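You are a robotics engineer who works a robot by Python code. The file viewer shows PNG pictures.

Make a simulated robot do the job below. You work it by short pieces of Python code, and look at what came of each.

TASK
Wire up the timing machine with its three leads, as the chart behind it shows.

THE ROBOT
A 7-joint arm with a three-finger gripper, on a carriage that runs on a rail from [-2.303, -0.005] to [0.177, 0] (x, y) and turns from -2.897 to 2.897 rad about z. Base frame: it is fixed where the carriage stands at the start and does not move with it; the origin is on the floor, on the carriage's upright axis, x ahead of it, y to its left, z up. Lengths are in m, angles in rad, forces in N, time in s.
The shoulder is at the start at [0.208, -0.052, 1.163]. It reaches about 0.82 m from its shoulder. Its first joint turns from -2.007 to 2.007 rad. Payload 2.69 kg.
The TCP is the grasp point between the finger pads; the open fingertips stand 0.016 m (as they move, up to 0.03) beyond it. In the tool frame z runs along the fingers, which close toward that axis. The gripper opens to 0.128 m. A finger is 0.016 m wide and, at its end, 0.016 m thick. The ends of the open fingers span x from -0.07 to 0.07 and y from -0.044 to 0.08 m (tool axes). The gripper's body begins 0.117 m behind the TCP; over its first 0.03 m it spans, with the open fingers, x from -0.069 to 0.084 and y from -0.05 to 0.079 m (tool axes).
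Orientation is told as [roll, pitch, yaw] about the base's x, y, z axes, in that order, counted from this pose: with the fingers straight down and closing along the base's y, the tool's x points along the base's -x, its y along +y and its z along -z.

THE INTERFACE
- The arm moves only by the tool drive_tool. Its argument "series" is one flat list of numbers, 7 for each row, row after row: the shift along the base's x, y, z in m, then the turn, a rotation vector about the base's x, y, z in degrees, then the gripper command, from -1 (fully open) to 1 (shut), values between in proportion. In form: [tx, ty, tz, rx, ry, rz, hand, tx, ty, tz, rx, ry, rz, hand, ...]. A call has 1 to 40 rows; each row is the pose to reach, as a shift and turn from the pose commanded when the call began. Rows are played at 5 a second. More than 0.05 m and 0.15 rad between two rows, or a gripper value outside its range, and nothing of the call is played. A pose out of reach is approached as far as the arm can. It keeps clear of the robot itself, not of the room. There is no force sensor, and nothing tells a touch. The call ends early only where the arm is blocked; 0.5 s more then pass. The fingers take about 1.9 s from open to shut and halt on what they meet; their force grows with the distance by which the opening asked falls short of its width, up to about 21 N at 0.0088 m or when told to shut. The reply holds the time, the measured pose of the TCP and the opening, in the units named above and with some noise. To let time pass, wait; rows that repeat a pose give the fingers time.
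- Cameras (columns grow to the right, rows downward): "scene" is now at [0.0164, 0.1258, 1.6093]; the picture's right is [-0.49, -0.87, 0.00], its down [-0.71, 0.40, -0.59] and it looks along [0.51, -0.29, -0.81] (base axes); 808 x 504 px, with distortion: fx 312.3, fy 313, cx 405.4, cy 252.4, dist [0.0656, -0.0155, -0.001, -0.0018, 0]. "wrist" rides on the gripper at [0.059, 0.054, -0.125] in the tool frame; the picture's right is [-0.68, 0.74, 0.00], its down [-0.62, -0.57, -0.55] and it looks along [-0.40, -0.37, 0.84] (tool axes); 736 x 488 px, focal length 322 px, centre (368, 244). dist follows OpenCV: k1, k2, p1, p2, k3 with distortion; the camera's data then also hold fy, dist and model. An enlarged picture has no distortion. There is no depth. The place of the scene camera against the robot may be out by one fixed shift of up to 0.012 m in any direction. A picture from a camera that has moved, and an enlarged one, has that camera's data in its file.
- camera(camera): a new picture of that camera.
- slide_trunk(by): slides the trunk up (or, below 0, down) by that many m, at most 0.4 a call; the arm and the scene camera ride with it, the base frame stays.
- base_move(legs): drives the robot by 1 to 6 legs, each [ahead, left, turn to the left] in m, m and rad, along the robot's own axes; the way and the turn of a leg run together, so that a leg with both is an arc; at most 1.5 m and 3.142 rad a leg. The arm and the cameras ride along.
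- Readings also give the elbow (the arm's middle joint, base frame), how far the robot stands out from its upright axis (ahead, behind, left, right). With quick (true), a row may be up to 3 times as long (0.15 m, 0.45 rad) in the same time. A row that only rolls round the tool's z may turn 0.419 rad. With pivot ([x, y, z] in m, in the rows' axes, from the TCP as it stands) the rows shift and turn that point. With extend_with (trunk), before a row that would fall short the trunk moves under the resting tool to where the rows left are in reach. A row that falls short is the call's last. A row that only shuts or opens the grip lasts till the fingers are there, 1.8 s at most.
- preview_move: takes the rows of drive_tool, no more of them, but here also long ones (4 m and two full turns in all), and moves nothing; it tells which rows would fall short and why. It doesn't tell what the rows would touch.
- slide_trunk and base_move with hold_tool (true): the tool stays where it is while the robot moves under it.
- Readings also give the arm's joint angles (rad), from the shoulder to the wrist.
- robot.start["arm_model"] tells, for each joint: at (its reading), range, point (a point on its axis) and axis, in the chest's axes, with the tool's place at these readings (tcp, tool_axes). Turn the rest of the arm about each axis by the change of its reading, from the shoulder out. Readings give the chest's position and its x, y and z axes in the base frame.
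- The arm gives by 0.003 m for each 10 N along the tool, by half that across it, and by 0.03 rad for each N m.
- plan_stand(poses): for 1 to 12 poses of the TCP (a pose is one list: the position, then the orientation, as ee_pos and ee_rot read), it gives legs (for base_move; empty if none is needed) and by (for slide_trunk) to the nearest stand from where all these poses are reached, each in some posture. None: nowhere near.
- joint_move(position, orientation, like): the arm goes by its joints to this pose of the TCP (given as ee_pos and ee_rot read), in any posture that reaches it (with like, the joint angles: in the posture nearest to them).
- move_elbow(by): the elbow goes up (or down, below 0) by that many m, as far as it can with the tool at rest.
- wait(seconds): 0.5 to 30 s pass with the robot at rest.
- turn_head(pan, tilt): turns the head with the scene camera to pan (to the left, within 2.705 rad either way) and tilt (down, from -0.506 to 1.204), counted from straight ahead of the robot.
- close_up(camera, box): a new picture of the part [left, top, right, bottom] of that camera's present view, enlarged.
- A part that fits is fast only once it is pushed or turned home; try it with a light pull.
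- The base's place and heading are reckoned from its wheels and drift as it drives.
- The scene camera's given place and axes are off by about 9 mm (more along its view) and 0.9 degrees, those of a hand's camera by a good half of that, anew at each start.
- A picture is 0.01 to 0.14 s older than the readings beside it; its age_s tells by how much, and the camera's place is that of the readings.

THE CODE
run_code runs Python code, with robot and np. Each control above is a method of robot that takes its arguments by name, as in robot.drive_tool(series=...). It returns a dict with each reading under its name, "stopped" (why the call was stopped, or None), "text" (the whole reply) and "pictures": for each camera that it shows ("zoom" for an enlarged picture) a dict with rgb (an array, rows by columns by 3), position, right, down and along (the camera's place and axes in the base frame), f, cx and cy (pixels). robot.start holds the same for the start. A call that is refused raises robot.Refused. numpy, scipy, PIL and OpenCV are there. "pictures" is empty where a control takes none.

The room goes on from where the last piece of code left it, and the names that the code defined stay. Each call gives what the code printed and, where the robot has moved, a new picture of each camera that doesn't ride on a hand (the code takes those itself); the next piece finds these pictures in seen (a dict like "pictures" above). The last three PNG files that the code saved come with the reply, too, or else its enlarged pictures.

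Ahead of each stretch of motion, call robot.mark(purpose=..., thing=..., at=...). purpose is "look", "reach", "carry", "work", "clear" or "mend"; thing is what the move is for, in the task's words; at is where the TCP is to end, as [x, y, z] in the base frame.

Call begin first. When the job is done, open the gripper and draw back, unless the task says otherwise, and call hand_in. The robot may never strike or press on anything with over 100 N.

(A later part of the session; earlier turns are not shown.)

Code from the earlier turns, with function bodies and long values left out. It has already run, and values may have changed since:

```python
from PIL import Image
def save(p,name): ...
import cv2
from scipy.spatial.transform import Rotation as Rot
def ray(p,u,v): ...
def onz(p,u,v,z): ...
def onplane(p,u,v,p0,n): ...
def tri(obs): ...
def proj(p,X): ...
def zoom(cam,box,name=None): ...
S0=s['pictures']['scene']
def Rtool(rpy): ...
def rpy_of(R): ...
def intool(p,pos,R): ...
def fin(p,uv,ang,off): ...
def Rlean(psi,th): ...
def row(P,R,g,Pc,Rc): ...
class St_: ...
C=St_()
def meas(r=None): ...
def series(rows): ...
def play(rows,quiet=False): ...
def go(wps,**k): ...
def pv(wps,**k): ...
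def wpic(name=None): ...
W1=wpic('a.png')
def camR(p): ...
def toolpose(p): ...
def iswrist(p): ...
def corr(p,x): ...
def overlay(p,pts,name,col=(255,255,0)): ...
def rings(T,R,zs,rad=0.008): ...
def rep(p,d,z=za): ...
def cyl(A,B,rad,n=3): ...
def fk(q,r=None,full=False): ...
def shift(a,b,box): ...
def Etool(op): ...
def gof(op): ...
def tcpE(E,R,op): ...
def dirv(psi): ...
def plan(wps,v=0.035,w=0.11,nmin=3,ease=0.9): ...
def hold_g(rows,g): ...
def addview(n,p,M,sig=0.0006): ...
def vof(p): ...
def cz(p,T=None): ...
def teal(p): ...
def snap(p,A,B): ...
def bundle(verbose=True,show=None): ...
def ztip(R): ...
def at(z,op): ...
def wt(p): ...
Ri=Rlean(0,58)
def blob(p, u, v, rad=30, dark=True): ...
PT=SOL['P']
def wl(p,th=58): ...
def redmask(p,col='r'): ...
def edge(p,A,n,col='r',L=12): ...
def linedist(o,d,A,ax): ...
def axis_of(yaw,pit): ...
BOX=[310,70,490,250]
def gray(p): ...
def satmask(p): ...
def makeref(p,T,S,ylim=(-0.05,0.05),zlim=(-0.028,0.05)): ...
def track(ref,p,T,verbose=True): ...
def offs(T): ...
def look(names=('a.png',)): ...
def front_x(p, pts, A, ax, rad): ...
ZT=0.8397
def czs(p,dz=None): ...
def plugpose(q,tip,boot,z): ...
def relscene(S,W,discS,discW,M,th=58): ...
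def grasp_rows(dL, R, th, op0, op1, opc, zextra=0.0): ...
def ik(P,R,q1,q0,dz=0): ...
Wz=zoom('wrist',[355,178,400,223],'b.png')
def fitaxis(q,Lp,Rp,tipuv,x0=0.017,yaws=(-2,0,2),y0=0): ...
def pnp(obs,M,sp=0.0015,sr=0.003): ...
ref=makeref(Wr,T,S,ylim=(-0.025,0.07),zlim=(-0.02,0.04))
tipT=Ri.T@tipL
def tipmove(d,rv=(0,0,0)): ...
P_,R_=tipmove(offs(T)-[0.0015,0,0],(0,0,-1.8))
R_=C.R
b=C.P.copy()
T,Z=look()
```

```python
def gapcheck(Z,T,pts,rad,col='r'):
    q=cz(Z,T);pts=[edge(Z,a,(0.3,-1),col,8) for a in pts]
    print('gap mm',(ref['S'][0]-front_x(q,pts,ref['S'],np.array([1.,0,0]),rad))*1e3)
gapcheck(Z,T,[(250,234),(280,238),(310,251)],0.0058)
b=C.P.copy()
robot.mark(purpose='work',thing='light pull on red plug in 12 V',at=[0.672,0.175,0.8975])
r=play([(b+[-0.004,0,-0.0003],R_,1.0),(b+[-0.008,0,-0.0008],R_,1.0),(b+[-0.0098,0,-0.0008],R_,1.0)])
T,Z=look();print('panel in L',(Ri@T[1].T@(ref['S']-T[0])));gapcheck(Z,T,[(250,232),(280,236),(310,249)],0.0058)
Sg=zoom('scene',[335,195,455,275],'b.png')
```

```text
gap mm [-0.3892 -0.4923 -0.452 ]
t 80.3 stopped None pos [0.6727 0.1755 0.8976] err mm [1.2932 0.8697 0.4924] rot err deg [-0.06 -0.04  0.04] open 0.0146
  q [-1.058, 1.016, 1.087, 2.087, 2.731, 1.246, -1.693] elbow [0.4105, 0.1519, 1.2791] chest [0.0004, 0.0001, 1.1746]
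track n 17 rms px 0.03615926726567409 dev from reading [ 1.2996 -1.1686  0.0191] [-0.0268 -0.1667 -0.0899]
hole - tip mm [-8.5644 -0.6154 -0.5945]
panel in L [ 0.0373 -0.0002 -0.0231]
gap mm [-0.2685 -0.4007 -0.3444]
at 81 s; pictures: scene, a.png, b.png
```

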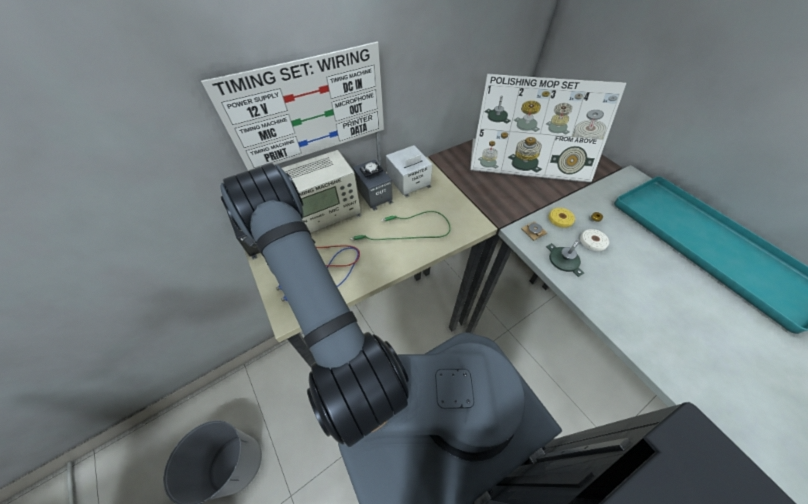

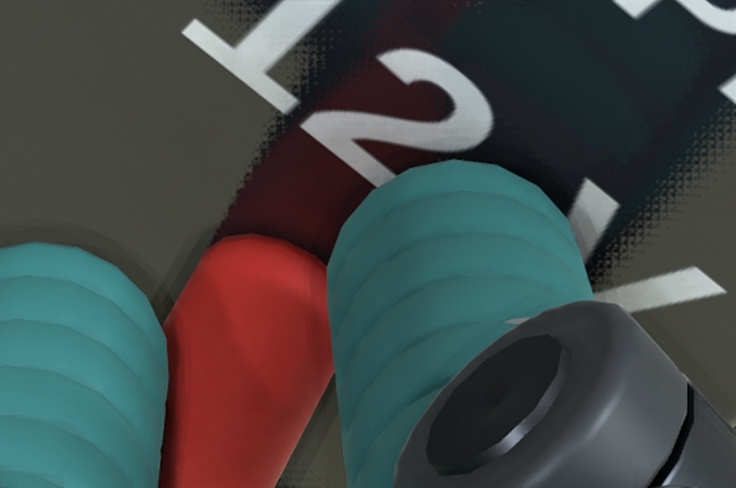

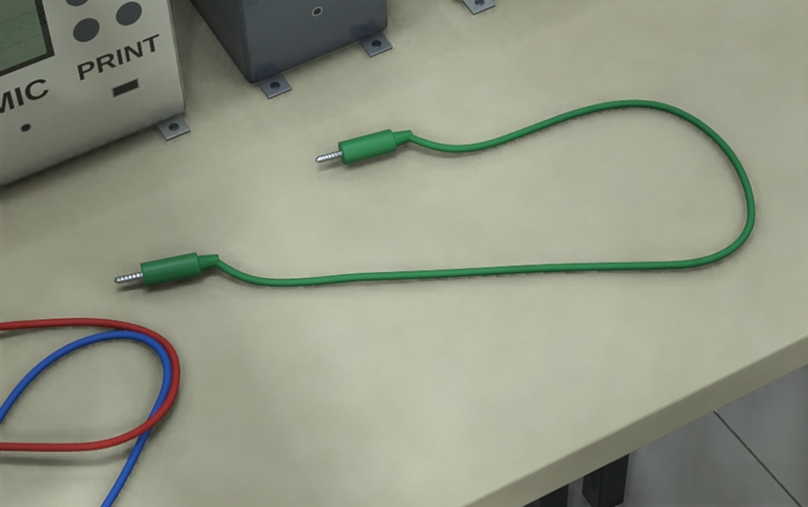

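```python
q=czs(Sg);zg=0.8453
A,B,psi=plugpose(q,(114,280),(218,260),zg);F=onz(q,143,274,zg);Rr_=onz(q,199,264,zg);print(np.linalg.norm(A-F),np.linalg.norm(F-Rr_))
GA2,GB2,gpsi2=plugpose(q,(316,159),(411,136),zg)
Rr=Rlean(psi,58);E=A-0.032*dirv(psi);E[2]=ZT+0.0135
Pg=tcpE(E,Rr,0.026)+[0,0.001,0];print(Pg)
def release(op1=0.020,op2=0.026):
    b=C.P.copy();R=C.R
    return [(b,R,gof(op1)),(b+[-0.003,0,0.003],R,gof(op1)),(b+[-0.010,0,0.014],R,gof(op2)),(b+[-0.024,-0.002,0.028],R,gof(op2))]
def safe(rows):
    t=robot.preview_move(series=series(rows))['text'];print(len(rows),t);assert t.startswith('every row'),t;return rows
robot.mark(purpose='clear',thing='red plug in 12 V',at=[0.647,0.173,0.925])
r=play(safe(release()))
Wc=zoom('wrist',[300,90,500,290],'a.png')
robot.mark(purpose='reach',thing='green lead, first plug',at=[float(x) for x in Pg])
g=gof(0.026)
r=play(safe(plan([([0.615,0.05,0.935],Rlean(psi*0.5,58),g),(Pg+[0,0,0.025],Rr,g),(Pg,Rr,g,0.015)],w=0.12)));M=meas()
Wg=zoom('wrist',[290,150,450,280],'b.png');u,v=proj(seen['scene'],E);Sg=zoom('scene',[u-28,v-24,u+28,v+20],'c.png')
```

```text
tip [ 0.6252 -0.0156  0.8453] boot [ 0.6112 -0.0648  0.8453] len 0.05120571644275094 psi 74.17098379685163
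0.01424223494911723 0.027520149265510937
tip [ 0.6459 -0.1369  0.8453] boot [ 0.6355 -0.1865  0.8453] len 0.05067774892006058 psi 78.20875962184368
[ 0.6114 -0.0634  0.8773]
4 every row is in reach
t 83.0 stopped None pos [0.6479 0.1705 0.9251] err mm [ 0.4932 -2.1303 -0.0076] rot err deg [ 0.05 -0.38  0.03] open 0.0258
  q [-1.098, 1.075, 0.986, 2.224, 2.7, 1.292, -1.714] elbow [0.3882, 0.1452, 1.3064] chest [-0.0007, -0.0002, 1.1753]
15 every row is in reach
t 86.5 stopped None pos [ 0.6126 -0.0651  0.8788] err mm [ 1.2344 -1.7499  1.5316] rot err deg [ 0.42 -0.12  0.02] open 0.0258
  q [0.087, 0.616, 1.328, 1.3, 0.496, 1.525, -1.532] elbow [0.4362, -0.2024, 1.2093] chest [-0.0008, -0.0002, 1.1753]
at 87 s; pictures: scene, a.png, b.png, c.png
```

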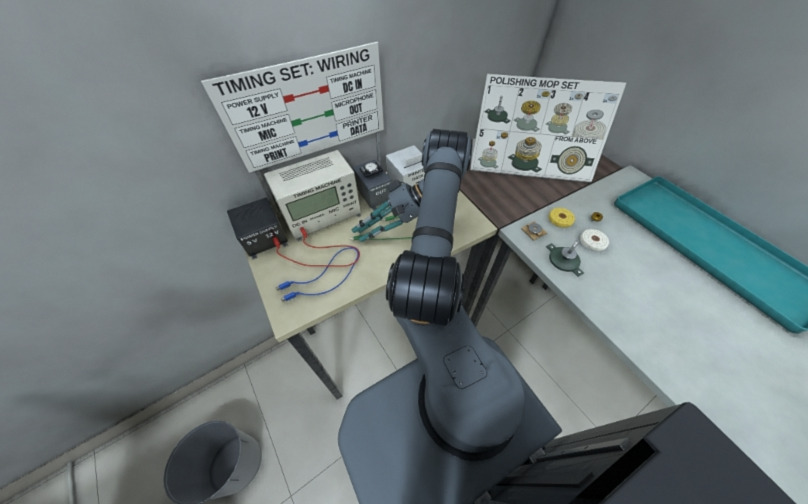

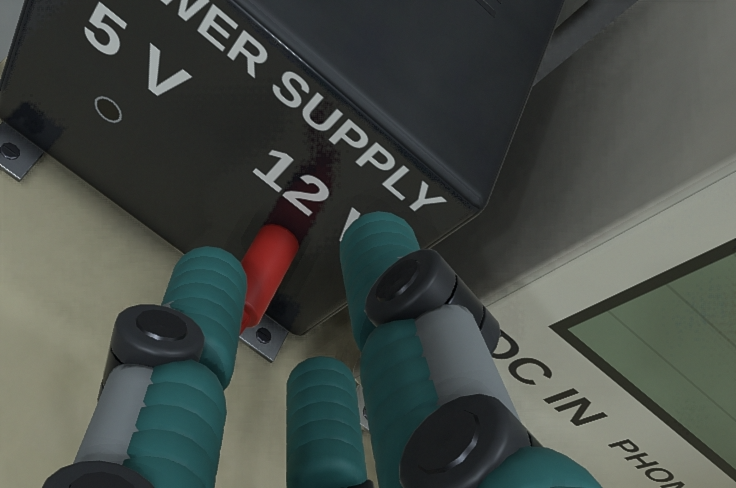

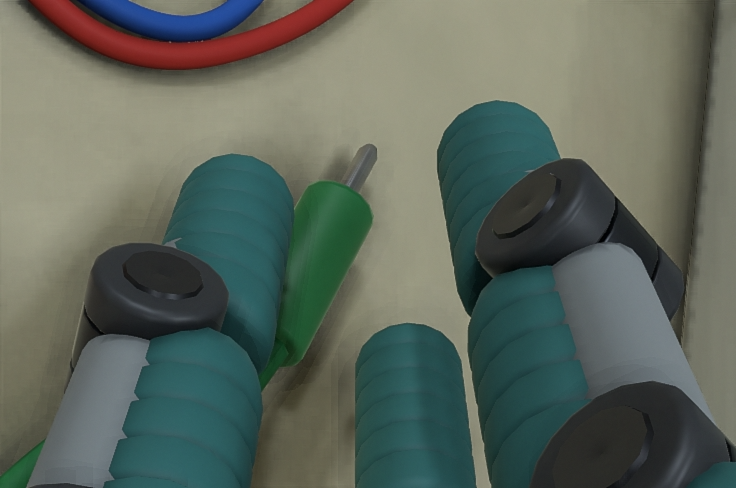

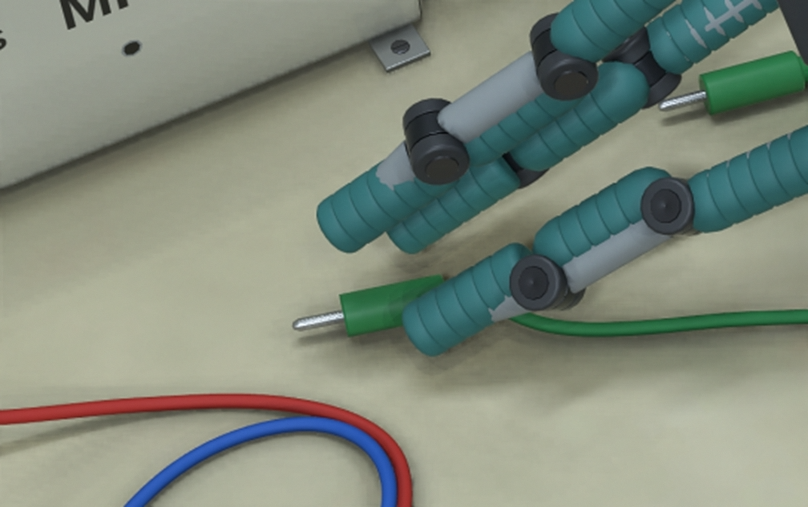

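```python
qs=relscene(Sg,Wg,(536,282),(163,273),M)
tp,e=tri([(wl(Wg),370,151),(qs,297,324.5)]);print(tp,e,'table-based z',0.845-M[0][2])
def width(q,A,B,X): return np.arccos(ray(q,*A)[1]@ray(q,*B)[1])*np.linalg.norm(q['position']-X)
print('dia',width(wl(Wg),edge(Wg,(302,203),(-.9,-.4),'g',8),edge(Wg,(368,231),(.9,.4),'g',8),tp-[0.017,0,0]))
print('scene front',onz(qs,344,314,tp[2]),'rear W',onz(wl(Wg),279,345,tp[2]),'front W',onz(wl(Wg),340,206,tp[2]))
def ovl(q,pts,name):
    im=q['rgb'].copy()
    for X in pts:
        u,v=proj(q,X);cv2.circle(im,(int(round(u*8)),int(round(v*8))),8,(255,255,0),-1,cv2.LINE_AA,3)
    Image.fromarray(im).save(name)
ax=np.array([1.,0,0]);pts=cyl(tp-ax*0.0135,tp-ax*0.041,0.0052,2)+[tp]
ovl(wl(Wg),pts,'a.png');ovl(qs,pts,'b.png')
```

```text
scene shift mm [ 0.4618 -0.8016  0.6236]
[ 0.0502  0.0009 -0.0325] [0.0002, 0.0002] table-based z -0.03380000000000005
dia 0.011596736461790807
scene front [ 0.0375  0.0001 -0.0325] rear W [ 0.011  -0.0019 -0.0325] front W [ 0.0376  0.0008 -0.0325]
at 87 s; pictures: a.png, b.png
```

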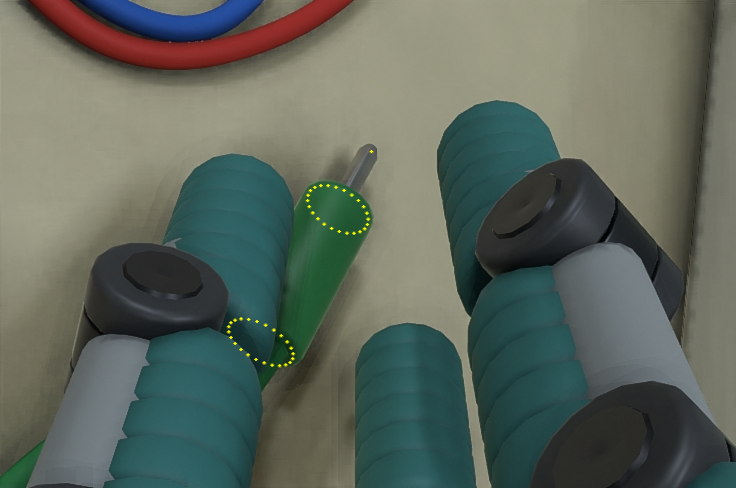

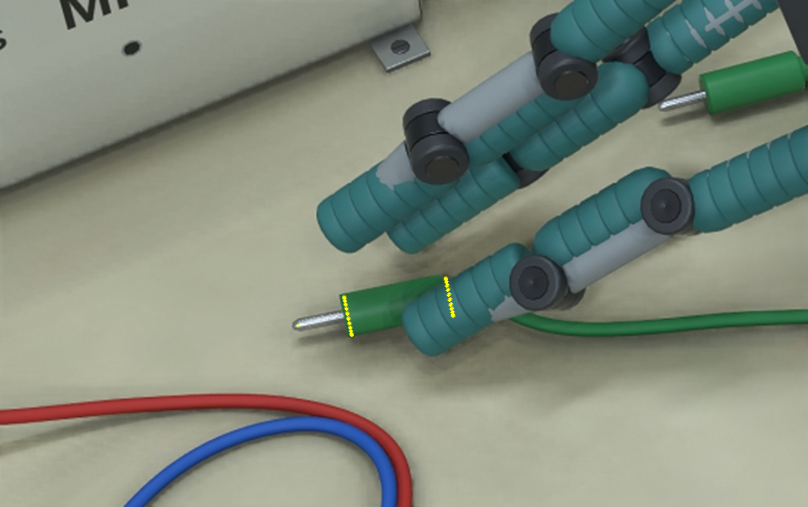

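```python
r=play(safe(grasp_rows(np.array([-0.0004,0.0008,-0.0098]),Rr,58,0.026,0.0185,0.0138)))
Wh=zoom('wrist',[290,150,450,280],'a.png');Sh=zoom('scene',[u-28,v-24,u+28,v+20],'b.png');Mh=meas()
assert 0.012<r['opening']<0.0165
tipL=np.array([0.0506,0,-0.0225]);tipT=Ri.T@tipL
tgt=PT['MIC']+[-0.015,0.001,0]-Ri@tipT
robot.mark(purpose='carry',thing='green lead, first plug to MIC',at=[float(x) for x in tgt])
r=play(safe(plan([(C.P+[0,0.002,0.015],Rr,1.0,0.012),([0.618,-0.03,0.903],Rlean(36,58),1.0),(tgt,Ri,1.0,0.02)],w=0.12)));M=meas()
W=wpic('c.png')
```

```text
6 every row is in reach
t 93.0 stopped None pos [ 0.6105 -0.065   0.8681] err mm [ 0.0132 -1.4833  1.0316] rot err deg [ 0.59 -0.17 -0.16] open 0.0143
  q [0.098, 0.607, 1.36, 1.278, 0.501, 1.524, -1.539] elbow [0.434, -0.2012, 1.2028] chest [-0.0009, -0.0002, 1.1753]
15 every row is in reach
t 97.4 stopped None pos [ 0.6454 -0.0114  0.899 ] err mm [-0.5991 -1.743   1.1141] rot err deg [ 0.   -0.5   0.05] open 0.0143
  q [-0.864, 1.354, 1.072, 2.18, 2.309, 1.318, -1.998] elbow [0.3982, -0.0075, 1.2821] chest [-0.0007, -0.0001, 1.1753]
at 98 s; pictures: scene, a.png, b.png, c.png
```

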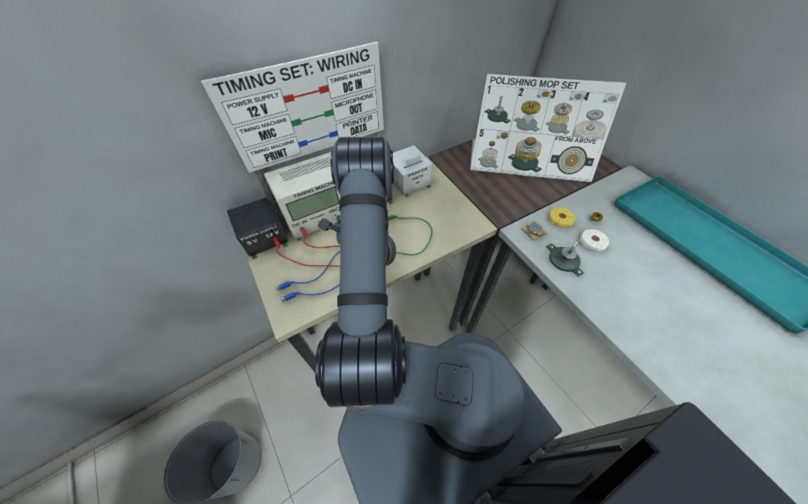

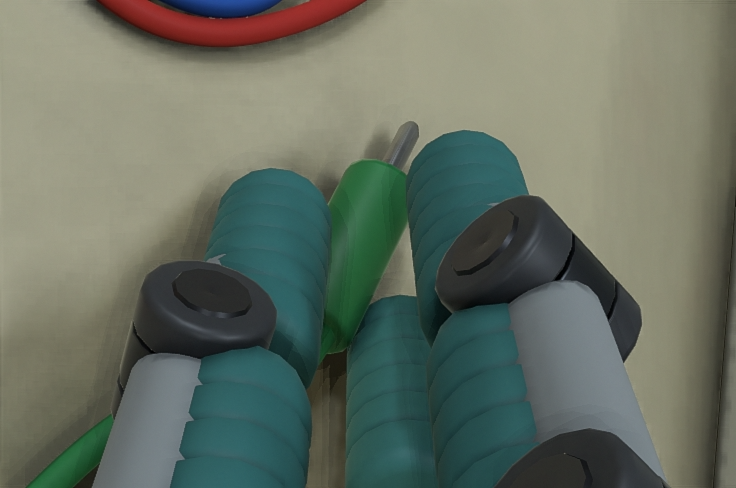

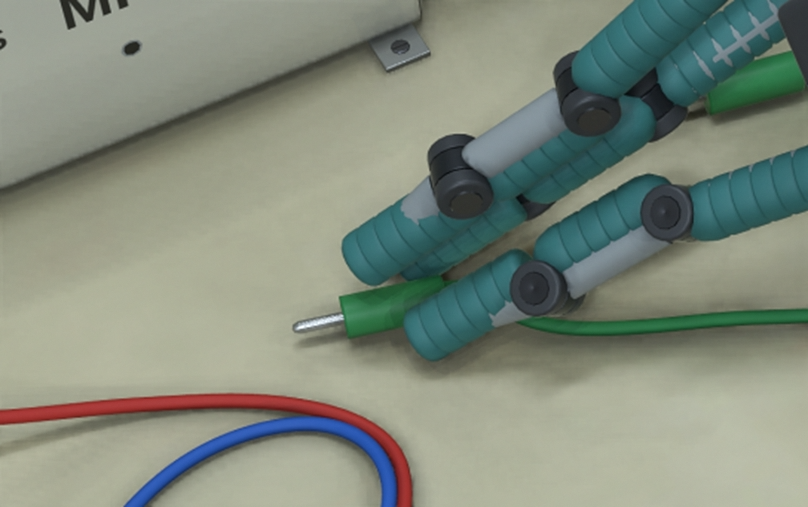

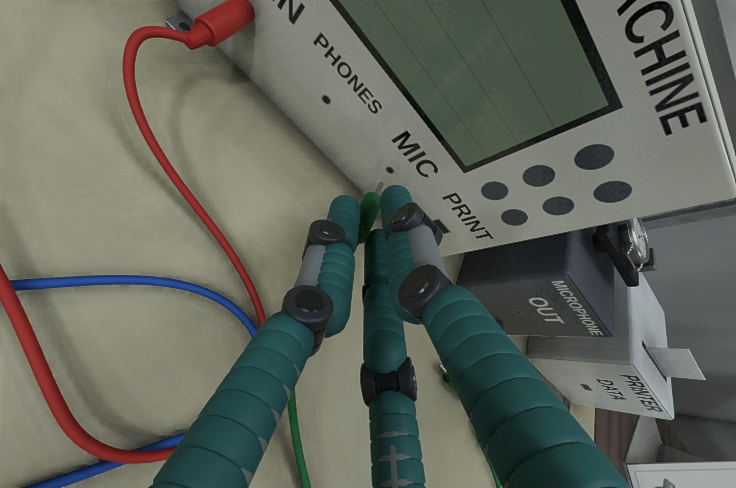

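```python
Wr=zoom('wrist',BOX,'a.png');Wz=zoom('wrist',[355,172,400,222],'b.png');Wq=zoom('wrist',[490,290,650,420],'c.png')
qs=relscene(Sh,Wh,(537,287),(211,289),Mh)
print(tri([(wl(Wh),411,128),(qs,297,327)]))
```

```text
scene shift mm [ 1.3095  0.6571 -0.6267]
(array([ 0.0517,  0.0007, -0.0237]), [0.0, 0.0])
at 101 s; pictures: a.png, b.png, c.png
```

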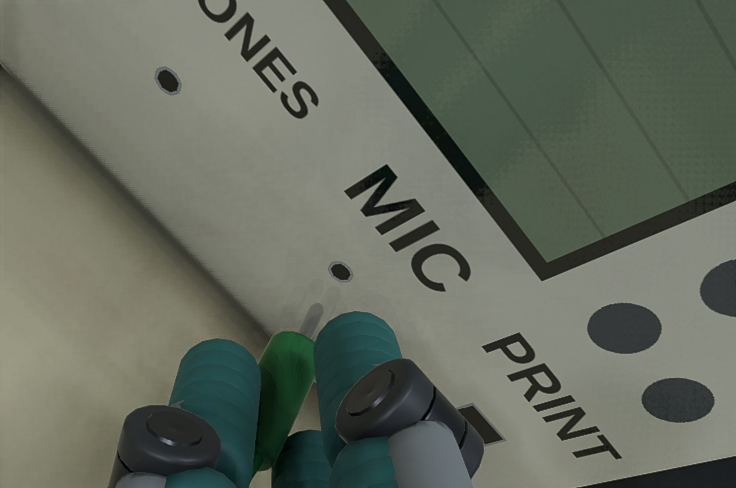

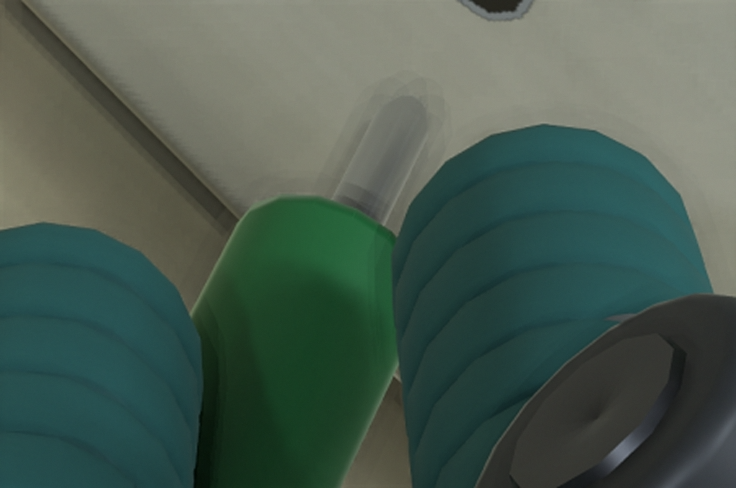

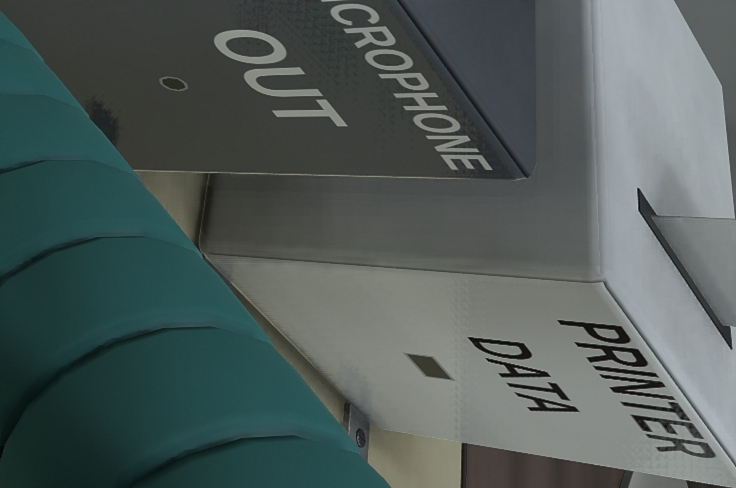

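```python
Lp=[edge(Wz,a,(-.87,-.5),'g') for a in ((197,305),(216,268),(238,227))];Rp=[edge(Wz,a,(.88,.47),'g') for a in ((347,475),(368,430),(390,385))]
fitaxis(wl(Wz),Lp,Rp,(411,112),yaws=(-1,0,1,2))
Wn=zoom('wrist',[290,150,450,280],'a.png');print(shift(Wh,Wn,(345,175,400,215)))
print(blob(Wr,340,271,18),blob(Wr,167,80,20))
T=pnp([('MIC',Wr,*blob(Wr,340,271,18)[:2]),('PH',Wr,*blob(Wr,167,80,20)[:2]),('OUT',Wq,173.5,84),('DATA',Wq,429,366.5),('prR',Wq,361,438)],M)
S=onplane(cz(Wr,T),*blob(Wr,340,271,18)[:2],PT['MIC'],[1,0,0]);print(S)
print('hole dia',2*np.sqrt(blob(Wr,340,271,18)[2]/np.pi/abs(ray(cz(Wr,T),340,271)[1][0]))/Wr['f']*np.linalg.norm(cz(Wr,T)['position']-S))
ref=makeref(Wr,T,S,ylim=(-0.07,0.06));print(len(ref['X']))
```

```text
yaw -1 z -0.0222 pitch -7.1 rad 0.00594 tip [ 0.0554 -0.0007 -0.027 ] miss 0.0002
yaw 0 z -0.0222 pitch -5.1 rad 0.00591 tip [ 0.054   0.     -0.0255] miss 0.0002
yaw 1 z -0.0222 pitch -3.1 rad 0.00589 tip [ 0.0526  0.0006 -0.0241] miss 0.0002
yaw 2 z -0.0222 pitch -1.1 rad 0.00586 tip [ 0.0514  0.0012 -0.0228] miss 0.0002
(-213, 273, 0.806)
(np.float64(340.1), np.float64(271.6), 238) (np.float64(167.6), np.float64(80.7), 351)
pnp dev [ 1.2284  0.116  -0.5262] [ 0.0344 -0.0341  0.1017] res [-0.1 -0.1  0.1  0.1 -0.2  0.   0.8  0.3 -0.6 -0.5]
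[ 0.7116 -0.0107  0.8754]
hole dia 0.004830081381063043
66
at 103 s; pictures: a.png
```

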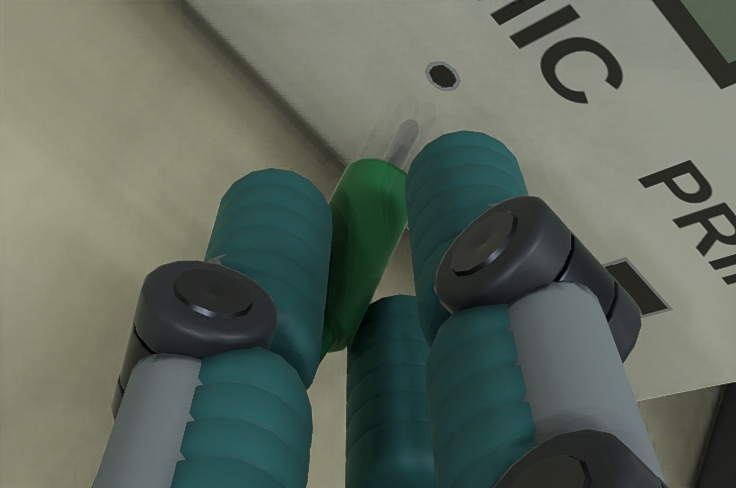

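```python
tipL=np.array([0.0517,0.001,-0.0233]);tipT=Ri.T@tipL;print(offs(T))
P_,R_=tipmove(offs(T)-[0.002,0,0],(0,-1.2,-1.6))
r=play(safe(plan([(P_,R_,1.0)],v=0.005)))
T,Z=look()
```

```text
[ 0.0131 -0.0005 -0.0003]
5 every row is in reach
t 105.8 stopped None pos [ 0.6552 -0.0099  0.8995] err mm [-1.3737 -1.1531  2.9655] rot err deg [-0.02 -0.04  0.1 ] open 0.0143
  q [-0.871, 1.326, 1.089, 2.15, 2.361, 1.326, -1.986] elbow [0.4071, -0.0003, 1.2737] chest [-0.0006, -0.0001, 1.1753]
track n 52 rms px 0.04121325740737802 dev from reading [ 1.438  -0.8673 -1.4893] [ 0.1461 -0.1375 -0.0525]
hole - tip mm [ 2.7065  0.4492 -0.5697]
at 106 s; pictures: scene, a.png
```

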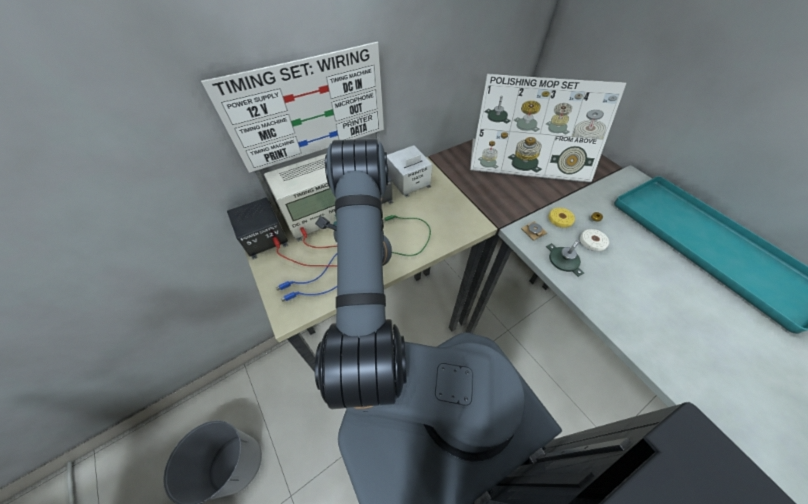

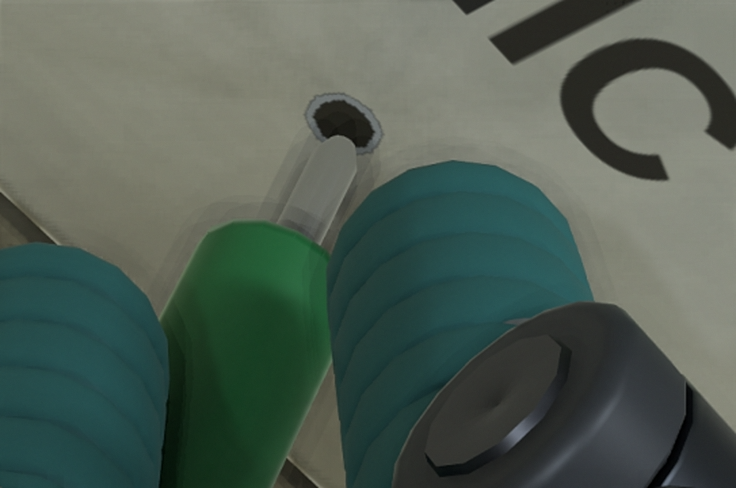

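```python
robot.mark(purpose='work',thing='press green plug into MIC',at=[0.6735,-0.0105,0.898])
b=C.P+[0,0.0004,-0.0003];R_=C.R
r=play([(b+[0.001,0,0],R_,1.0),(b+[0.0028,0,0],R_,1.0),(b+[0.005,0,0],R_,1.0),(b+[0.007,0,0],R_,1.0),(b+[0.008,0,0],R_,1.0)])
T,Z=look()
```

```text
t 107.7 stopped None pos [ 0.6626 -0.009   0.8976] err mm [-1.9737 -0.6531  1.3655] rot err deg [ 0.04 -0.05 -0.07] open 0.0143
  q [-0.862, 1.299, 1.091, 2.129, 2.386, 1.302, -1.969] elbow [0.4072, 0.0029, 1.2762] chest [-0.001, -0.0004, 1.1753]
track n 47 rms px 0.03944209528398801 dev from reading [ 1.0468 -0.9881 -0.2607] [ 0.0404 -0.0372 -0.0781]
hole - tip mm [-4.2626 -0.1314  0.1916]
at 108 s; pictures: scene, a.png
```

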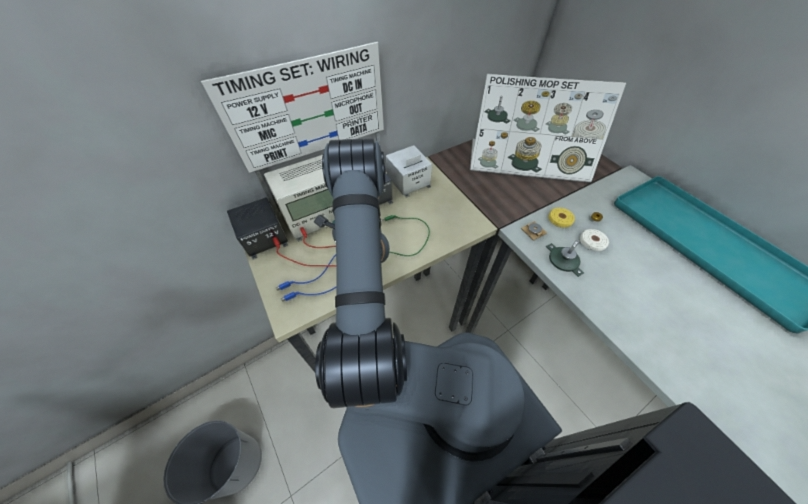

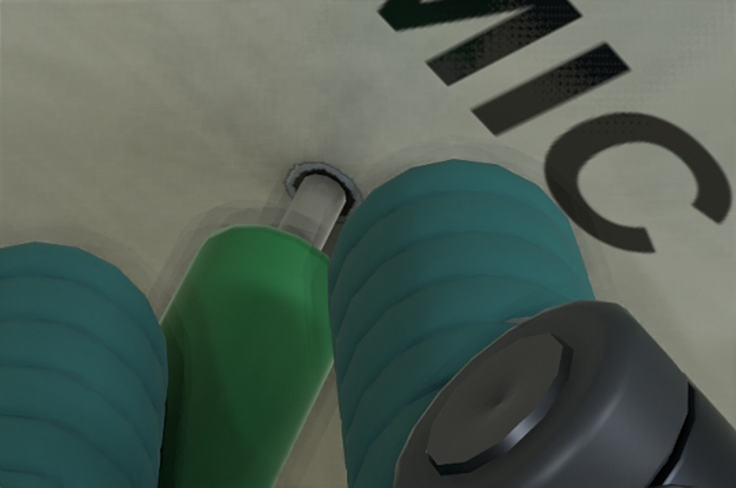

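```python
b=C.P.copy()
r=play([(b+[0.002,0,0.0002],R_,1.0),(b+[0.006,0,0.0004],R_,1.0),(b+[0.010,0,0.0006],R_,1.0),(b+[0.0135,0,0.0008],R_,1.0),(b+[0.015,0,0.0008],R_,1.0)])
T,Z=look();print('panel in L',(Ri@T[1].T@(ref['S']-T[0])))
gapcheck(Z,T,[(250,228),(280,232),(310,245)],0.0058,'g')
```

```text
t 111.5 stopped None pos [ 0.6723 -0.0089  0.8971] err mm [-7.2737 -0.5531  0.0655] rot err deg [ 0.17  0.7  -0.01] open 0.0143
  q [-0.836, 1.25, 1.086, 2.096, 2.421, 1.243, -1.93] elbow [0.4111, 0.0078, 1.2764] chest [-0.0015, 0.0003, 1.1755]
track n 29 rms px 0.0352204545903021 dev from reading [ 1.5916 -0.9435  0.1213] [-0.0593 -0.131  -0.052 ]
hole - tip mm [-14.2546  -0.3677   0.8984]
panel in L [ 0.0375  0.0002 -0.0222]
gap mm [-0.1135 -0.1342 -0.0808]
at 112 s; pictures: scene, a.png
```

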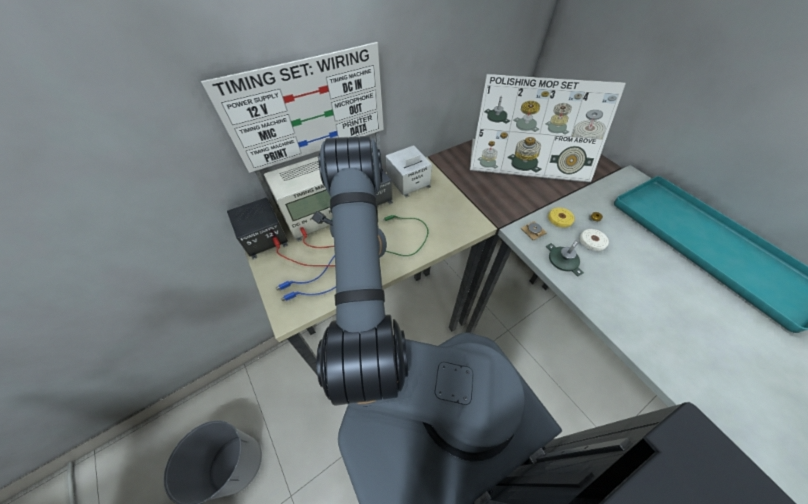

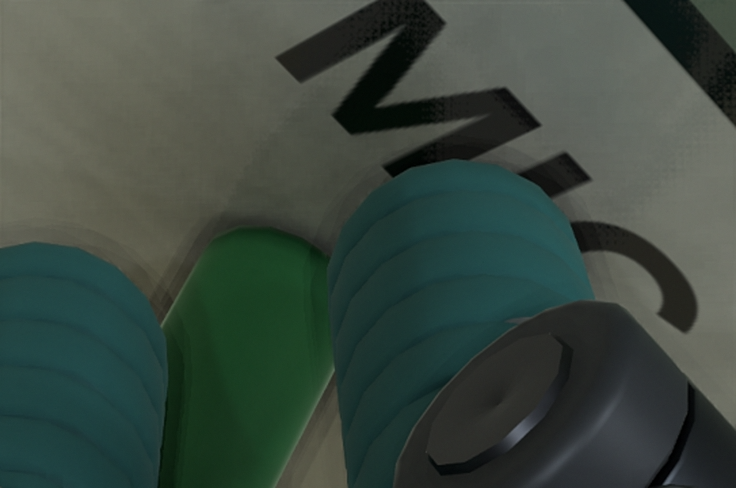

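```python
b=C.P.copy()
robot.mark(purpose='work',thing='light pull on green plug in MIC',at=[0.672,-0.009,0.897])
r=play([(b+[-0.004,0,-0.0003],R_,1.0),(b+[-0.007,0,-0.0005],R_,1.0),(b+[-0.0083,0,-0.0005],R_,1.0)])
T,Z=look();print('panel in L',(Ri@T[1].T@(ref['S']-T[0])));gapcheck(Z,T,[(250,228),(280,232),(310,245)],0.0058,'g')
Sg=zoom('scene',[365,195,455,265],'b.png')
```

```text
t 112.9 stopped None pos [ 0.6721 -0.0089  0.8972] err mm [ 0.8263 -0.5531  0.6655] rot err deg [-0.08 -0.1  -0.19] open 0.0143
  q [-0.848, 1.271, 1.094, 2.101, 2.403, 1.281, -1.951] elbow [0.4115, 0.0055, 1.2755] chest [0.0014, -0.0019, 1.1755]
track n 31 rms px 0.040922147768782224 dev from reading [ 1.552  -0.8908  0.0138] [ 0.0322 -0.2029  0.0228]
hole - tip mm [-14.352   -0.2681   0.1157]
panel in L [ 0.0374  0.0003 -0.0228]
gap mm [-0.1296 -0.2186 -0.1952]
at 114 s; pictures: scene, a.png, b.png
```

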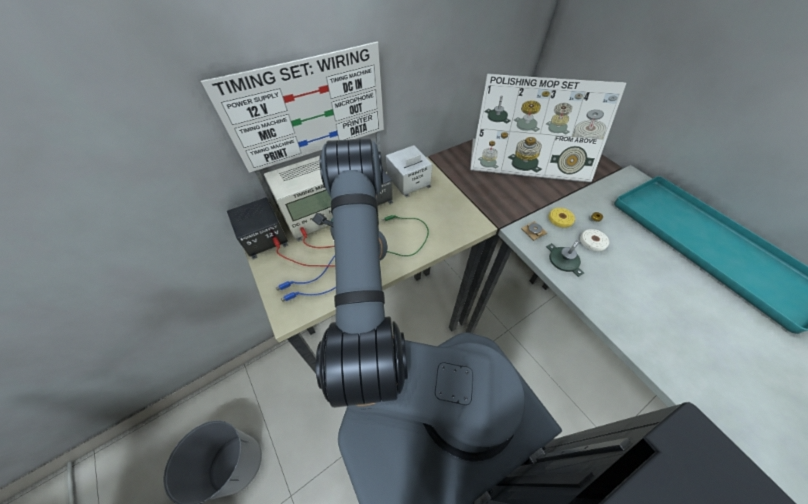

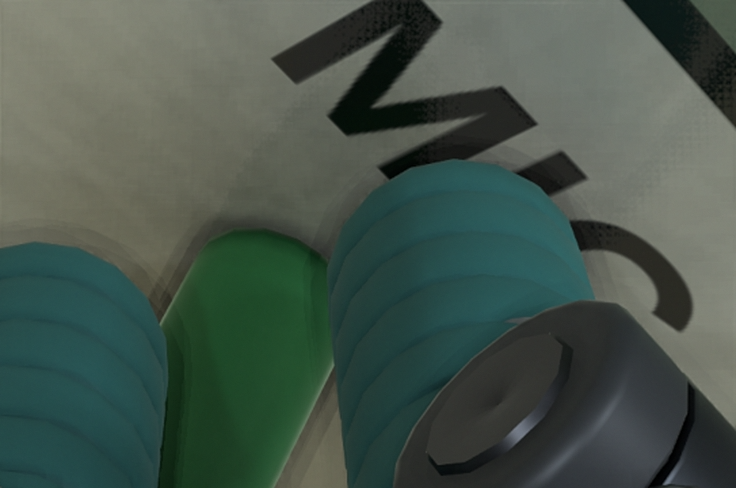

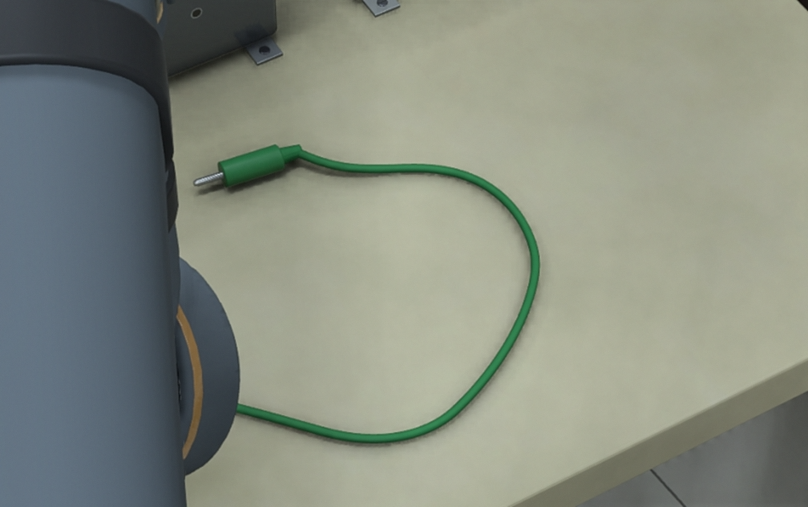

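```python
A,B,psi=plugpose(czs(Sg),(194,183),(301,151),0.8455)
psi+=0.7
Rr=Rlean(psi,58);E=A-0.032*dirv(psi);E[2]=ZT+0.0135
Pg=tcpE(E,Rr,0.026)+[0,0.001,0];print(Pg)
robot.mark(purpose='clear',thing='green plug in MIC',at=[0.647,-0.011,0.925])
r=play(safe(release()))
Wc=zoom('wrist',[300,90,500,290],'a.png')
robot.mark(purpose='reach',thing='green lead, second plug',at=[float(x) for x in Pg])
g=gof(0.026)
r=play(safe(plan([([0.625,-0.11,0.93],Rlean(psi*0.5,58),g),(Pg+[0,0,0.025],Rr,g),(Pg,Rr,g,0.015)],w=0.12)));M=meas()
Wg=zoom('wrist',[290,150,450,280],'b.png');u,v=proj(seen['scene'],E);Sg=zoom('scene',[u-28,v-24,u+28,v+20],'c.png')
```

```text
tip [ 0.6461 -0.1361  0.8455] boot [ 0.6391 -0.1868  0.8455] len 0.051164412149591276 psi 82.15920947690164
[ 0.6398 -0.1854  0.8773]
4 every row is in reach
t 115.6 stopped None pos [ 0.6458 -0.0105  0.9259] err mm [-1.4737 -0.1531  1.3655] rot err deg [-0.14 -0.33 -0.19] open 0.0255
  q [-0.881, 1.353, 0.99, 2.234, 2.353, 1.314, -1.981] elbow [0.3898, 0.0037, 1.3017] chest [-0.0004, 0.0011, 1.1755]
16 would fall short: row 13, 14, 15, 16 (row 13: the arm can't take that pose from this posture; short by 0.007 m and 0.105 rad; no clear posture reaches the last pose from here; it does with the tool turned by [-0.017, -0.14, -0.227] rad about the base axes; with extend_with the robot looks for a place from which the rows are in reach)
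Traceback (most recent call last):
  File "code54", line 10, in <module>
    r=play(safe(plan([([0.625,-0.11,0.93],Rlean(psi*0.5,58),g),(Pg+[0,0,0.025],Rr,g),(Pg,Rr,g,0.015)],w=0.12)));M=meas()
           ~~~~^^^^^^^^^^^^^^^^^^^^^^^^^^^^^^^^^^^^^^^^^^^^^^^^^^^^^^^^^^^^^^^^^^^^^^^^^^^^^^^^^^^^^^^^^^^^^^^
  File "code45", line 10, in safe
    t=robot.preview_move(series=series(rows))['text'];print(len(rows),t);assert t.startswith('every row'),t;return rows
                                                                                ~~~~~~~~~~~~^^^^^^^^^^^^^
AssertionError: would fall short: row 13, 14, 15, 16 (row 13: the arm can't take that pose from this posture; short by 0.007 m and 0.105 rad; no clear posture reaches the last pose from here; it does with the tool turned by [-0.017, -0.14, -0.227] rad about the base axes; with extend_with the robot looks for a place from which the rows are in reach)
at 116 s; pictures: scene, a.png
```

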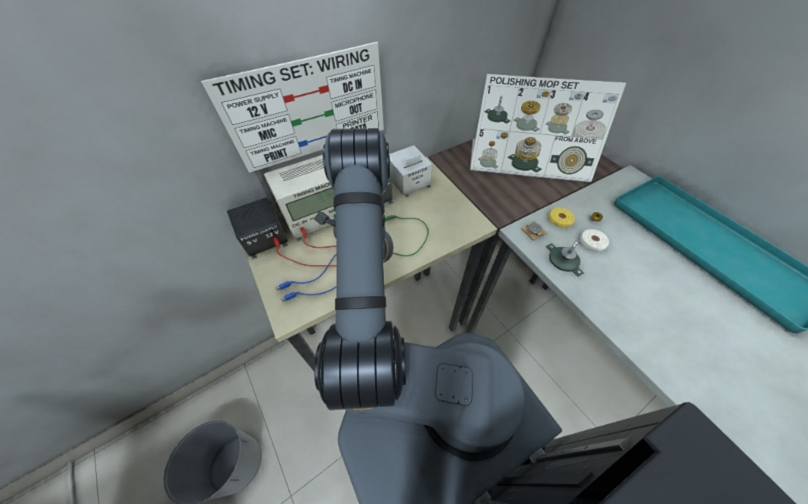

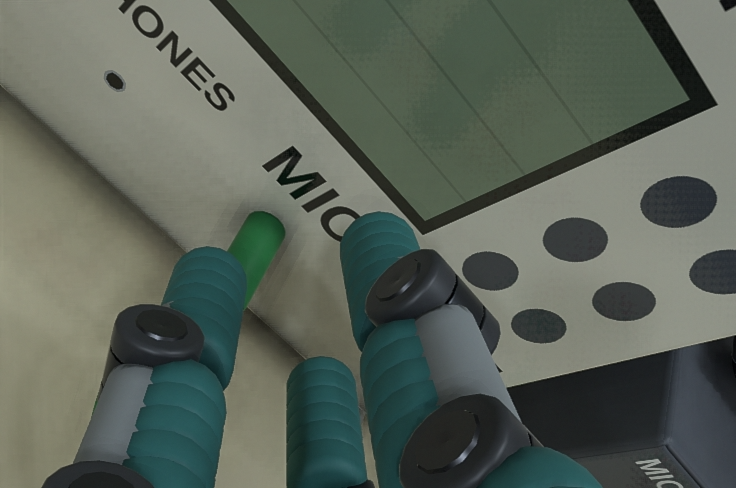

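```python
Pf=Pg+[0,0,-0.01]
print(robot.plan_stand(poses=[[float(x) for x in list(Pf)+list(rpy_of(Rr))]])['text'])
q0=[0.4,0.3,1.5,0.8,0.2,2.0,-1.7]
for dx,dz in ((0,0),(0,-0.05),(0,-0.1),(0.04,0),(0.06,0),(0.08,0)):
    for q1 in (0.3,0.6):
        q,e=ik(Pf-[dx,0,0],Rr,q1,q0,dz);print(dx,dz,q.round(2),round(e,4),'elbow',fk(q,full=True)[3].round(3)+[dx,0,dz])
print(C.last['text'])
qn=C.last['joint angles']
for dx in (0,0.06):
  for n in ('OUT','PRINT','DATA'):
    for q1 in (-0.8,-0.3,0.2):
        q,e=ik(PT[n]-Ri@tipT-[dx+0.03,0,0],Ri,q1,qn);print(dx,n,q.round(2),round(e,4))
```

```text
legs: [[0.174, 0.0004, 0.0], [0.0, 0.0, -1.047]]
by: -0.1
0 0 [ 0.3   0.46  1.72  0.27  0.04  2.16 -1.47] 0.0352 elbow [ 0.411 -0.238  1.097]
0 0 [ 0.6   0.08  1.73  0.27  0.12  2.09 -1.38] 0.0263 elbow [ 0.406 -0.261  1.094]
0 -0.05 [ 0.3   0.46  1.64  0.27 -0.03  2.29 -1.48] 0.0266 elbow [ 0.415 -0.241  1.071]
0 -0.05 [ 0.6   0.07  1.65  0.27  0.06  2.21 -1.38] 0.0174 elbow [ 0.411 -0.265  1.069]
0 -0.1 [ 0.3   0.46  1.55  0.27 -0.1   2.42 -1.51] 0.0211 elbow [ 0.418 -0.244  1.046]
0 -0.1 [ 0.6   0.07  1.56  0.27 -0.    2.34 -1.39] 0.0117 elbow [ 0.414 -0.267  1.044]
0.04 0 [ 0.3   0.51  1.74  0.27 -0.06  2.26 -1.57] 0.0149 elbow [ 0.44  -0.246  1.092]
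0.04 0 [ 0.6   0.12  1.75  0.27  0.03  2.19 -1.48] 0.0045 elbow [ 0.437 -0.27   1.089]
0.06 0 [ 0.3   0.54  1.75  0.27 -0.12  2.31 -1.63] 0.0051 elbow [ 0.455 -0.25   1.089]
0.06 0 [ 0.6   0.15  1.6   0.62  0.1   2.01 -1.54] 0.0 elbow [ 0.459 -0.281  1.131]
0.08 0 [ 0.3   0.56  1.63  0.57 -0.05  2.14 -1.66] 0.0 elbow [ 0.474 -0.262  1.124]
0.08 0 [ 0.6   0.17  1.51  0.85  0.14  1.88 -1.58] 0.0 elbow [ 0.476 -0.289  1.157]
time: 115.6
ee_pos: [0.6458, -0.0105, 0.9259]
ee_rot: [1.039, -0.002, -1.602]
opening: 0.0255
joint angles: [-0.881, 1.353, 0.99, 2.234, 2.353, 1.314, -1.981]
elbow: [0.3898, 0.0037, 1.3017]
joints allow a turn about the tool's z of: [5.061, -1.396]
trunk travel left (down, up): [-0.792, 0.198]
robot x, y, heading: [0.0002, -0.0004, 0.002]
stands out: [0.686, 2.514, 0.233, 0.218]
chest position: [-0.0004, 0.0011, 1.1755]
chest axes: [[1.0, 0.0, 0.0], [0.0, 1.0, -0.0001], [0.0, 0.0001, 1.0]]
head pan, tilt: [-0.511, 0.942]
0 OUT [-0.8   1.71  1.14  1.76  1.81  1.03 -1.6 ] 0.0
0 OUT [-0.3   1.18  1.07  2.14  1.95  1.24 -1.98] 0.0
0 OUT [ 0.2   0.48  1.08  2.38  2.11  1.51 -2.22] 0.0
0 PRINT [-0.8   1.48  1.07  2.14  2.14  1.26 -1.97] 0.0
0 PRINT [-0.3   0.85  1.09  2.44  2.19  1.62 -2.26] 0.0
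0 PRINT [ 0.2  -0.    1.14  2.56  2.37  1.89 -2.28] 0.0
0 DATA [-0.8   1.89  1.43  0.89  1.15  1.01 -0.82] 0.0
0 DATA [-0.3   1.4   1.2   1.53  1.48  1.03 -1.36] 0.0
0 DATA [ 0.2   0.81  1.1   1.91  1.76  1.11 -1.74] 0.0
0.06 OUT [-0.8   1.85  1.1   1.93  1.72  1.13 -1.76] 0.0
0.06 OUT [-0.3   1.36  1.07  2.28  1.8   1.33 -2.15] 0.0
0.06 OUT [ 0.2   0.68  1.13  2.54  1.91  1.66 -2.48] 0.0
0.06 PRINT [-0.8   1.63  1.07  2.33  2.    1.42 -2.18] 0.0
0.06 PRINT [-0.3   1.04  1.17  2.61  1.95  1.84 -2.57] 0.0
0.06 PRINT [ 0.2   0.09  1.3   2.75  1.96  2.42 -2.73] 0.0
0.06 DATA [-0.8   2.    1.33  1.14  1.17  1.08 -1.05] 0.0
0.06 DATA [-0.3   1.54  1.16  1.67  1.39  1.1  -1.5 ] 0.0
0.06 DATA [ 0.2   0.97  1.08  2.04  1.64  1.18 -1.88] 0.0
at 116 s; pictures: scene
```

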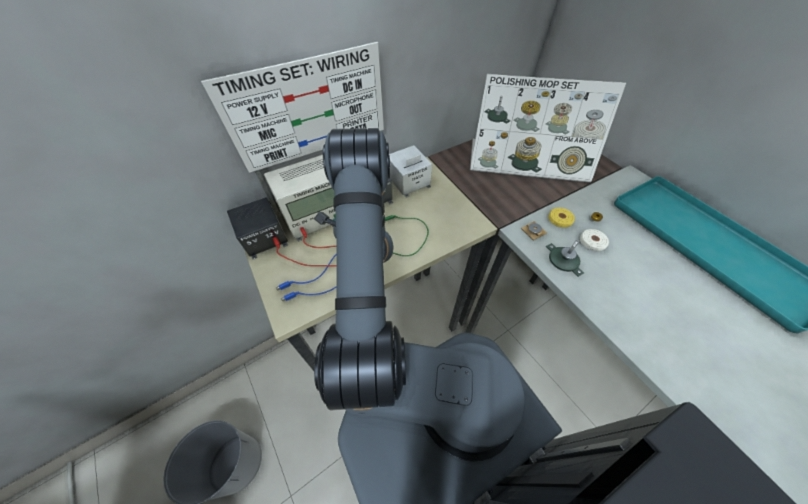

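```python
for z in (0.0,0.1,0.3): print(z,[onz(cz(W1),*uv,z).round(2) for uv in ((163,100),(160,60),(140,25),(115,0),(88,14))])
print('leg foot',onz(S0,338,398,0),'plate',[onz(S0,*uv,1.0).round(2) for uv in ((338,440),(350,400),(430,355),(560,430))])
def pvq(wps,**k): return robot.preview_move(series=series(plan(wps,**k)))['text']
for dx in (0.07,0.09,0.11):
    d=np.array([dx,0,0]);g=gof(0.026)
    print(dx,pvq([(np.array([0.625,-0.11,0.93])-d,Rlean(psi*0.5,58),g),(Pg+[0,0,0.025]-d,Rr,g),(Pf-d,Rr,g),(PT['OUT']-Ri@tipT-d-[0.015,0,0],Ri,g),(PT['OUT']-Ri@tipT-d+[0.02,0,0],Ri,g)],w=0.12))
```

```text
0.0 [array([0.04, 0.26, 0.  ]), array([-0.08,  0.32,  0.  ]), array([-0.19,  0.33,  0.  ]), array([-0.26,  0.31,  0.  ]), array([-0.22,  0.22,  0.  ])]
0.1 [array([0.09, 0.22, 0.1 ]), array([-0.02,  0.28,  0.1 ]), array([-0.12,  0.28,  0.1 ]), array([-0.19,  0.26,  0.1 ]), array([-0.15,  0.18,  0.1 ])]
0.3 [array([0.18, 0.13, 0.3 ]), array([0.1 , 0.18, 0.3 ]), array([0.02, 0.18, 0.3 ]), array([-0.03,  0.17,  0.3 ]), array([-0.01,  0.1 ,  0.3 ])]
leg foot [0.4525 0.244  0.    ] plate [array([0.12, 0.19, 1.  ]), array([0.17, 0.15, 1.  ]), array([ 0.16, -0.01,  1.  ]), array([-0.04, -0.14,  1.  ])]
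0.07 every row is in reach
0.09 every row is in reach
0.11 every row is in reach
at 116 s; pictures: scene
```

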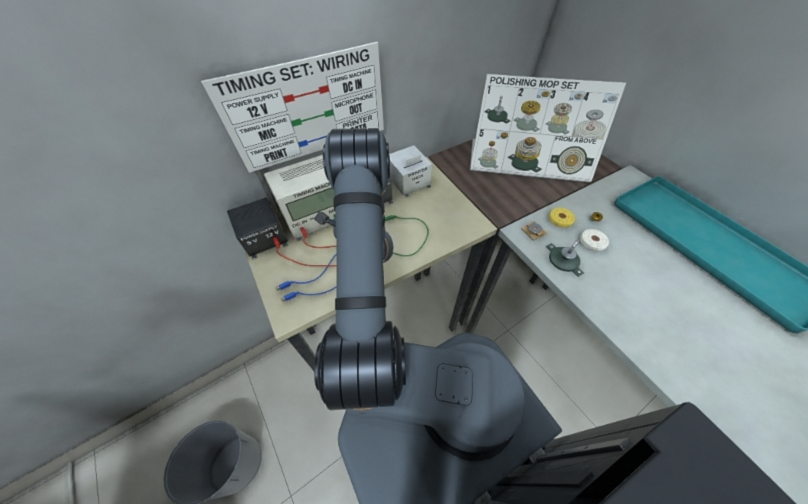

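```python
robot.mark(purpose='reach',thing='green lead, second plug',at=[float(x) for x in Pg])
r=play(safe(plan([([0.632,-0.14,0.925],Rlean(50,58),g)],w=0.12)))
r=robot.base_move(legs=[[0.085,0,0]],hold_tool=True);C.last=r;print(r['text'])
C.P,C.R=meas()
p=robot.camera(camera='scene')['pictures']['scene'];print(p['position'],p['right'],p['along'])
```

```text
10 every row is in reach
t 118.1 stopped None pos [ 0.6322 -0.1397  0.9266] err mm [0.2 0.3 1.6] rot err deg [ 0.11 -0.02 -0.05] open 0.0255
  q [0.042, 0.838, 1.127, 1.55, 0.766, 1.363, -1.45] elbow [0.3909, -0.2175, 1.2697] chest [-0.0004, 0.0012, 1.1755]
time: 120.7
ee_pos: [0.6333, -0.1394, 0.9273]
ee_rot: [1.014, 0.001, -0.699]
opening: 0.0255
joint angles: [0.031, 1.031, 1.045, 1.82, 0.696, 1.333, -1.658]
elbow: [0.4311, -0.2387, 1.2869]
trunk travel left (down, up): [-0.792, 0.198]
robot x, y, heading: [0.0832, 0.0026, 0.001]
stands out: [0.583, 2.599, 0.233, 0.379]
chest position: [0.0868, 0.0013, 1.1759]
chest axes: [[1.0, 0.0015, -0.0003], [-0.0015, 1.0, 0.0], [0.0003, 0.0, 1.0]]
head pan, tilt: [-0.511, 0.942]
[0.1019 0.1258 1.6015] [-0.488  -0.8728  0.0001] [ 0.5122 -0.2865 -0.8096]
at 121 s; pictures: scene
```

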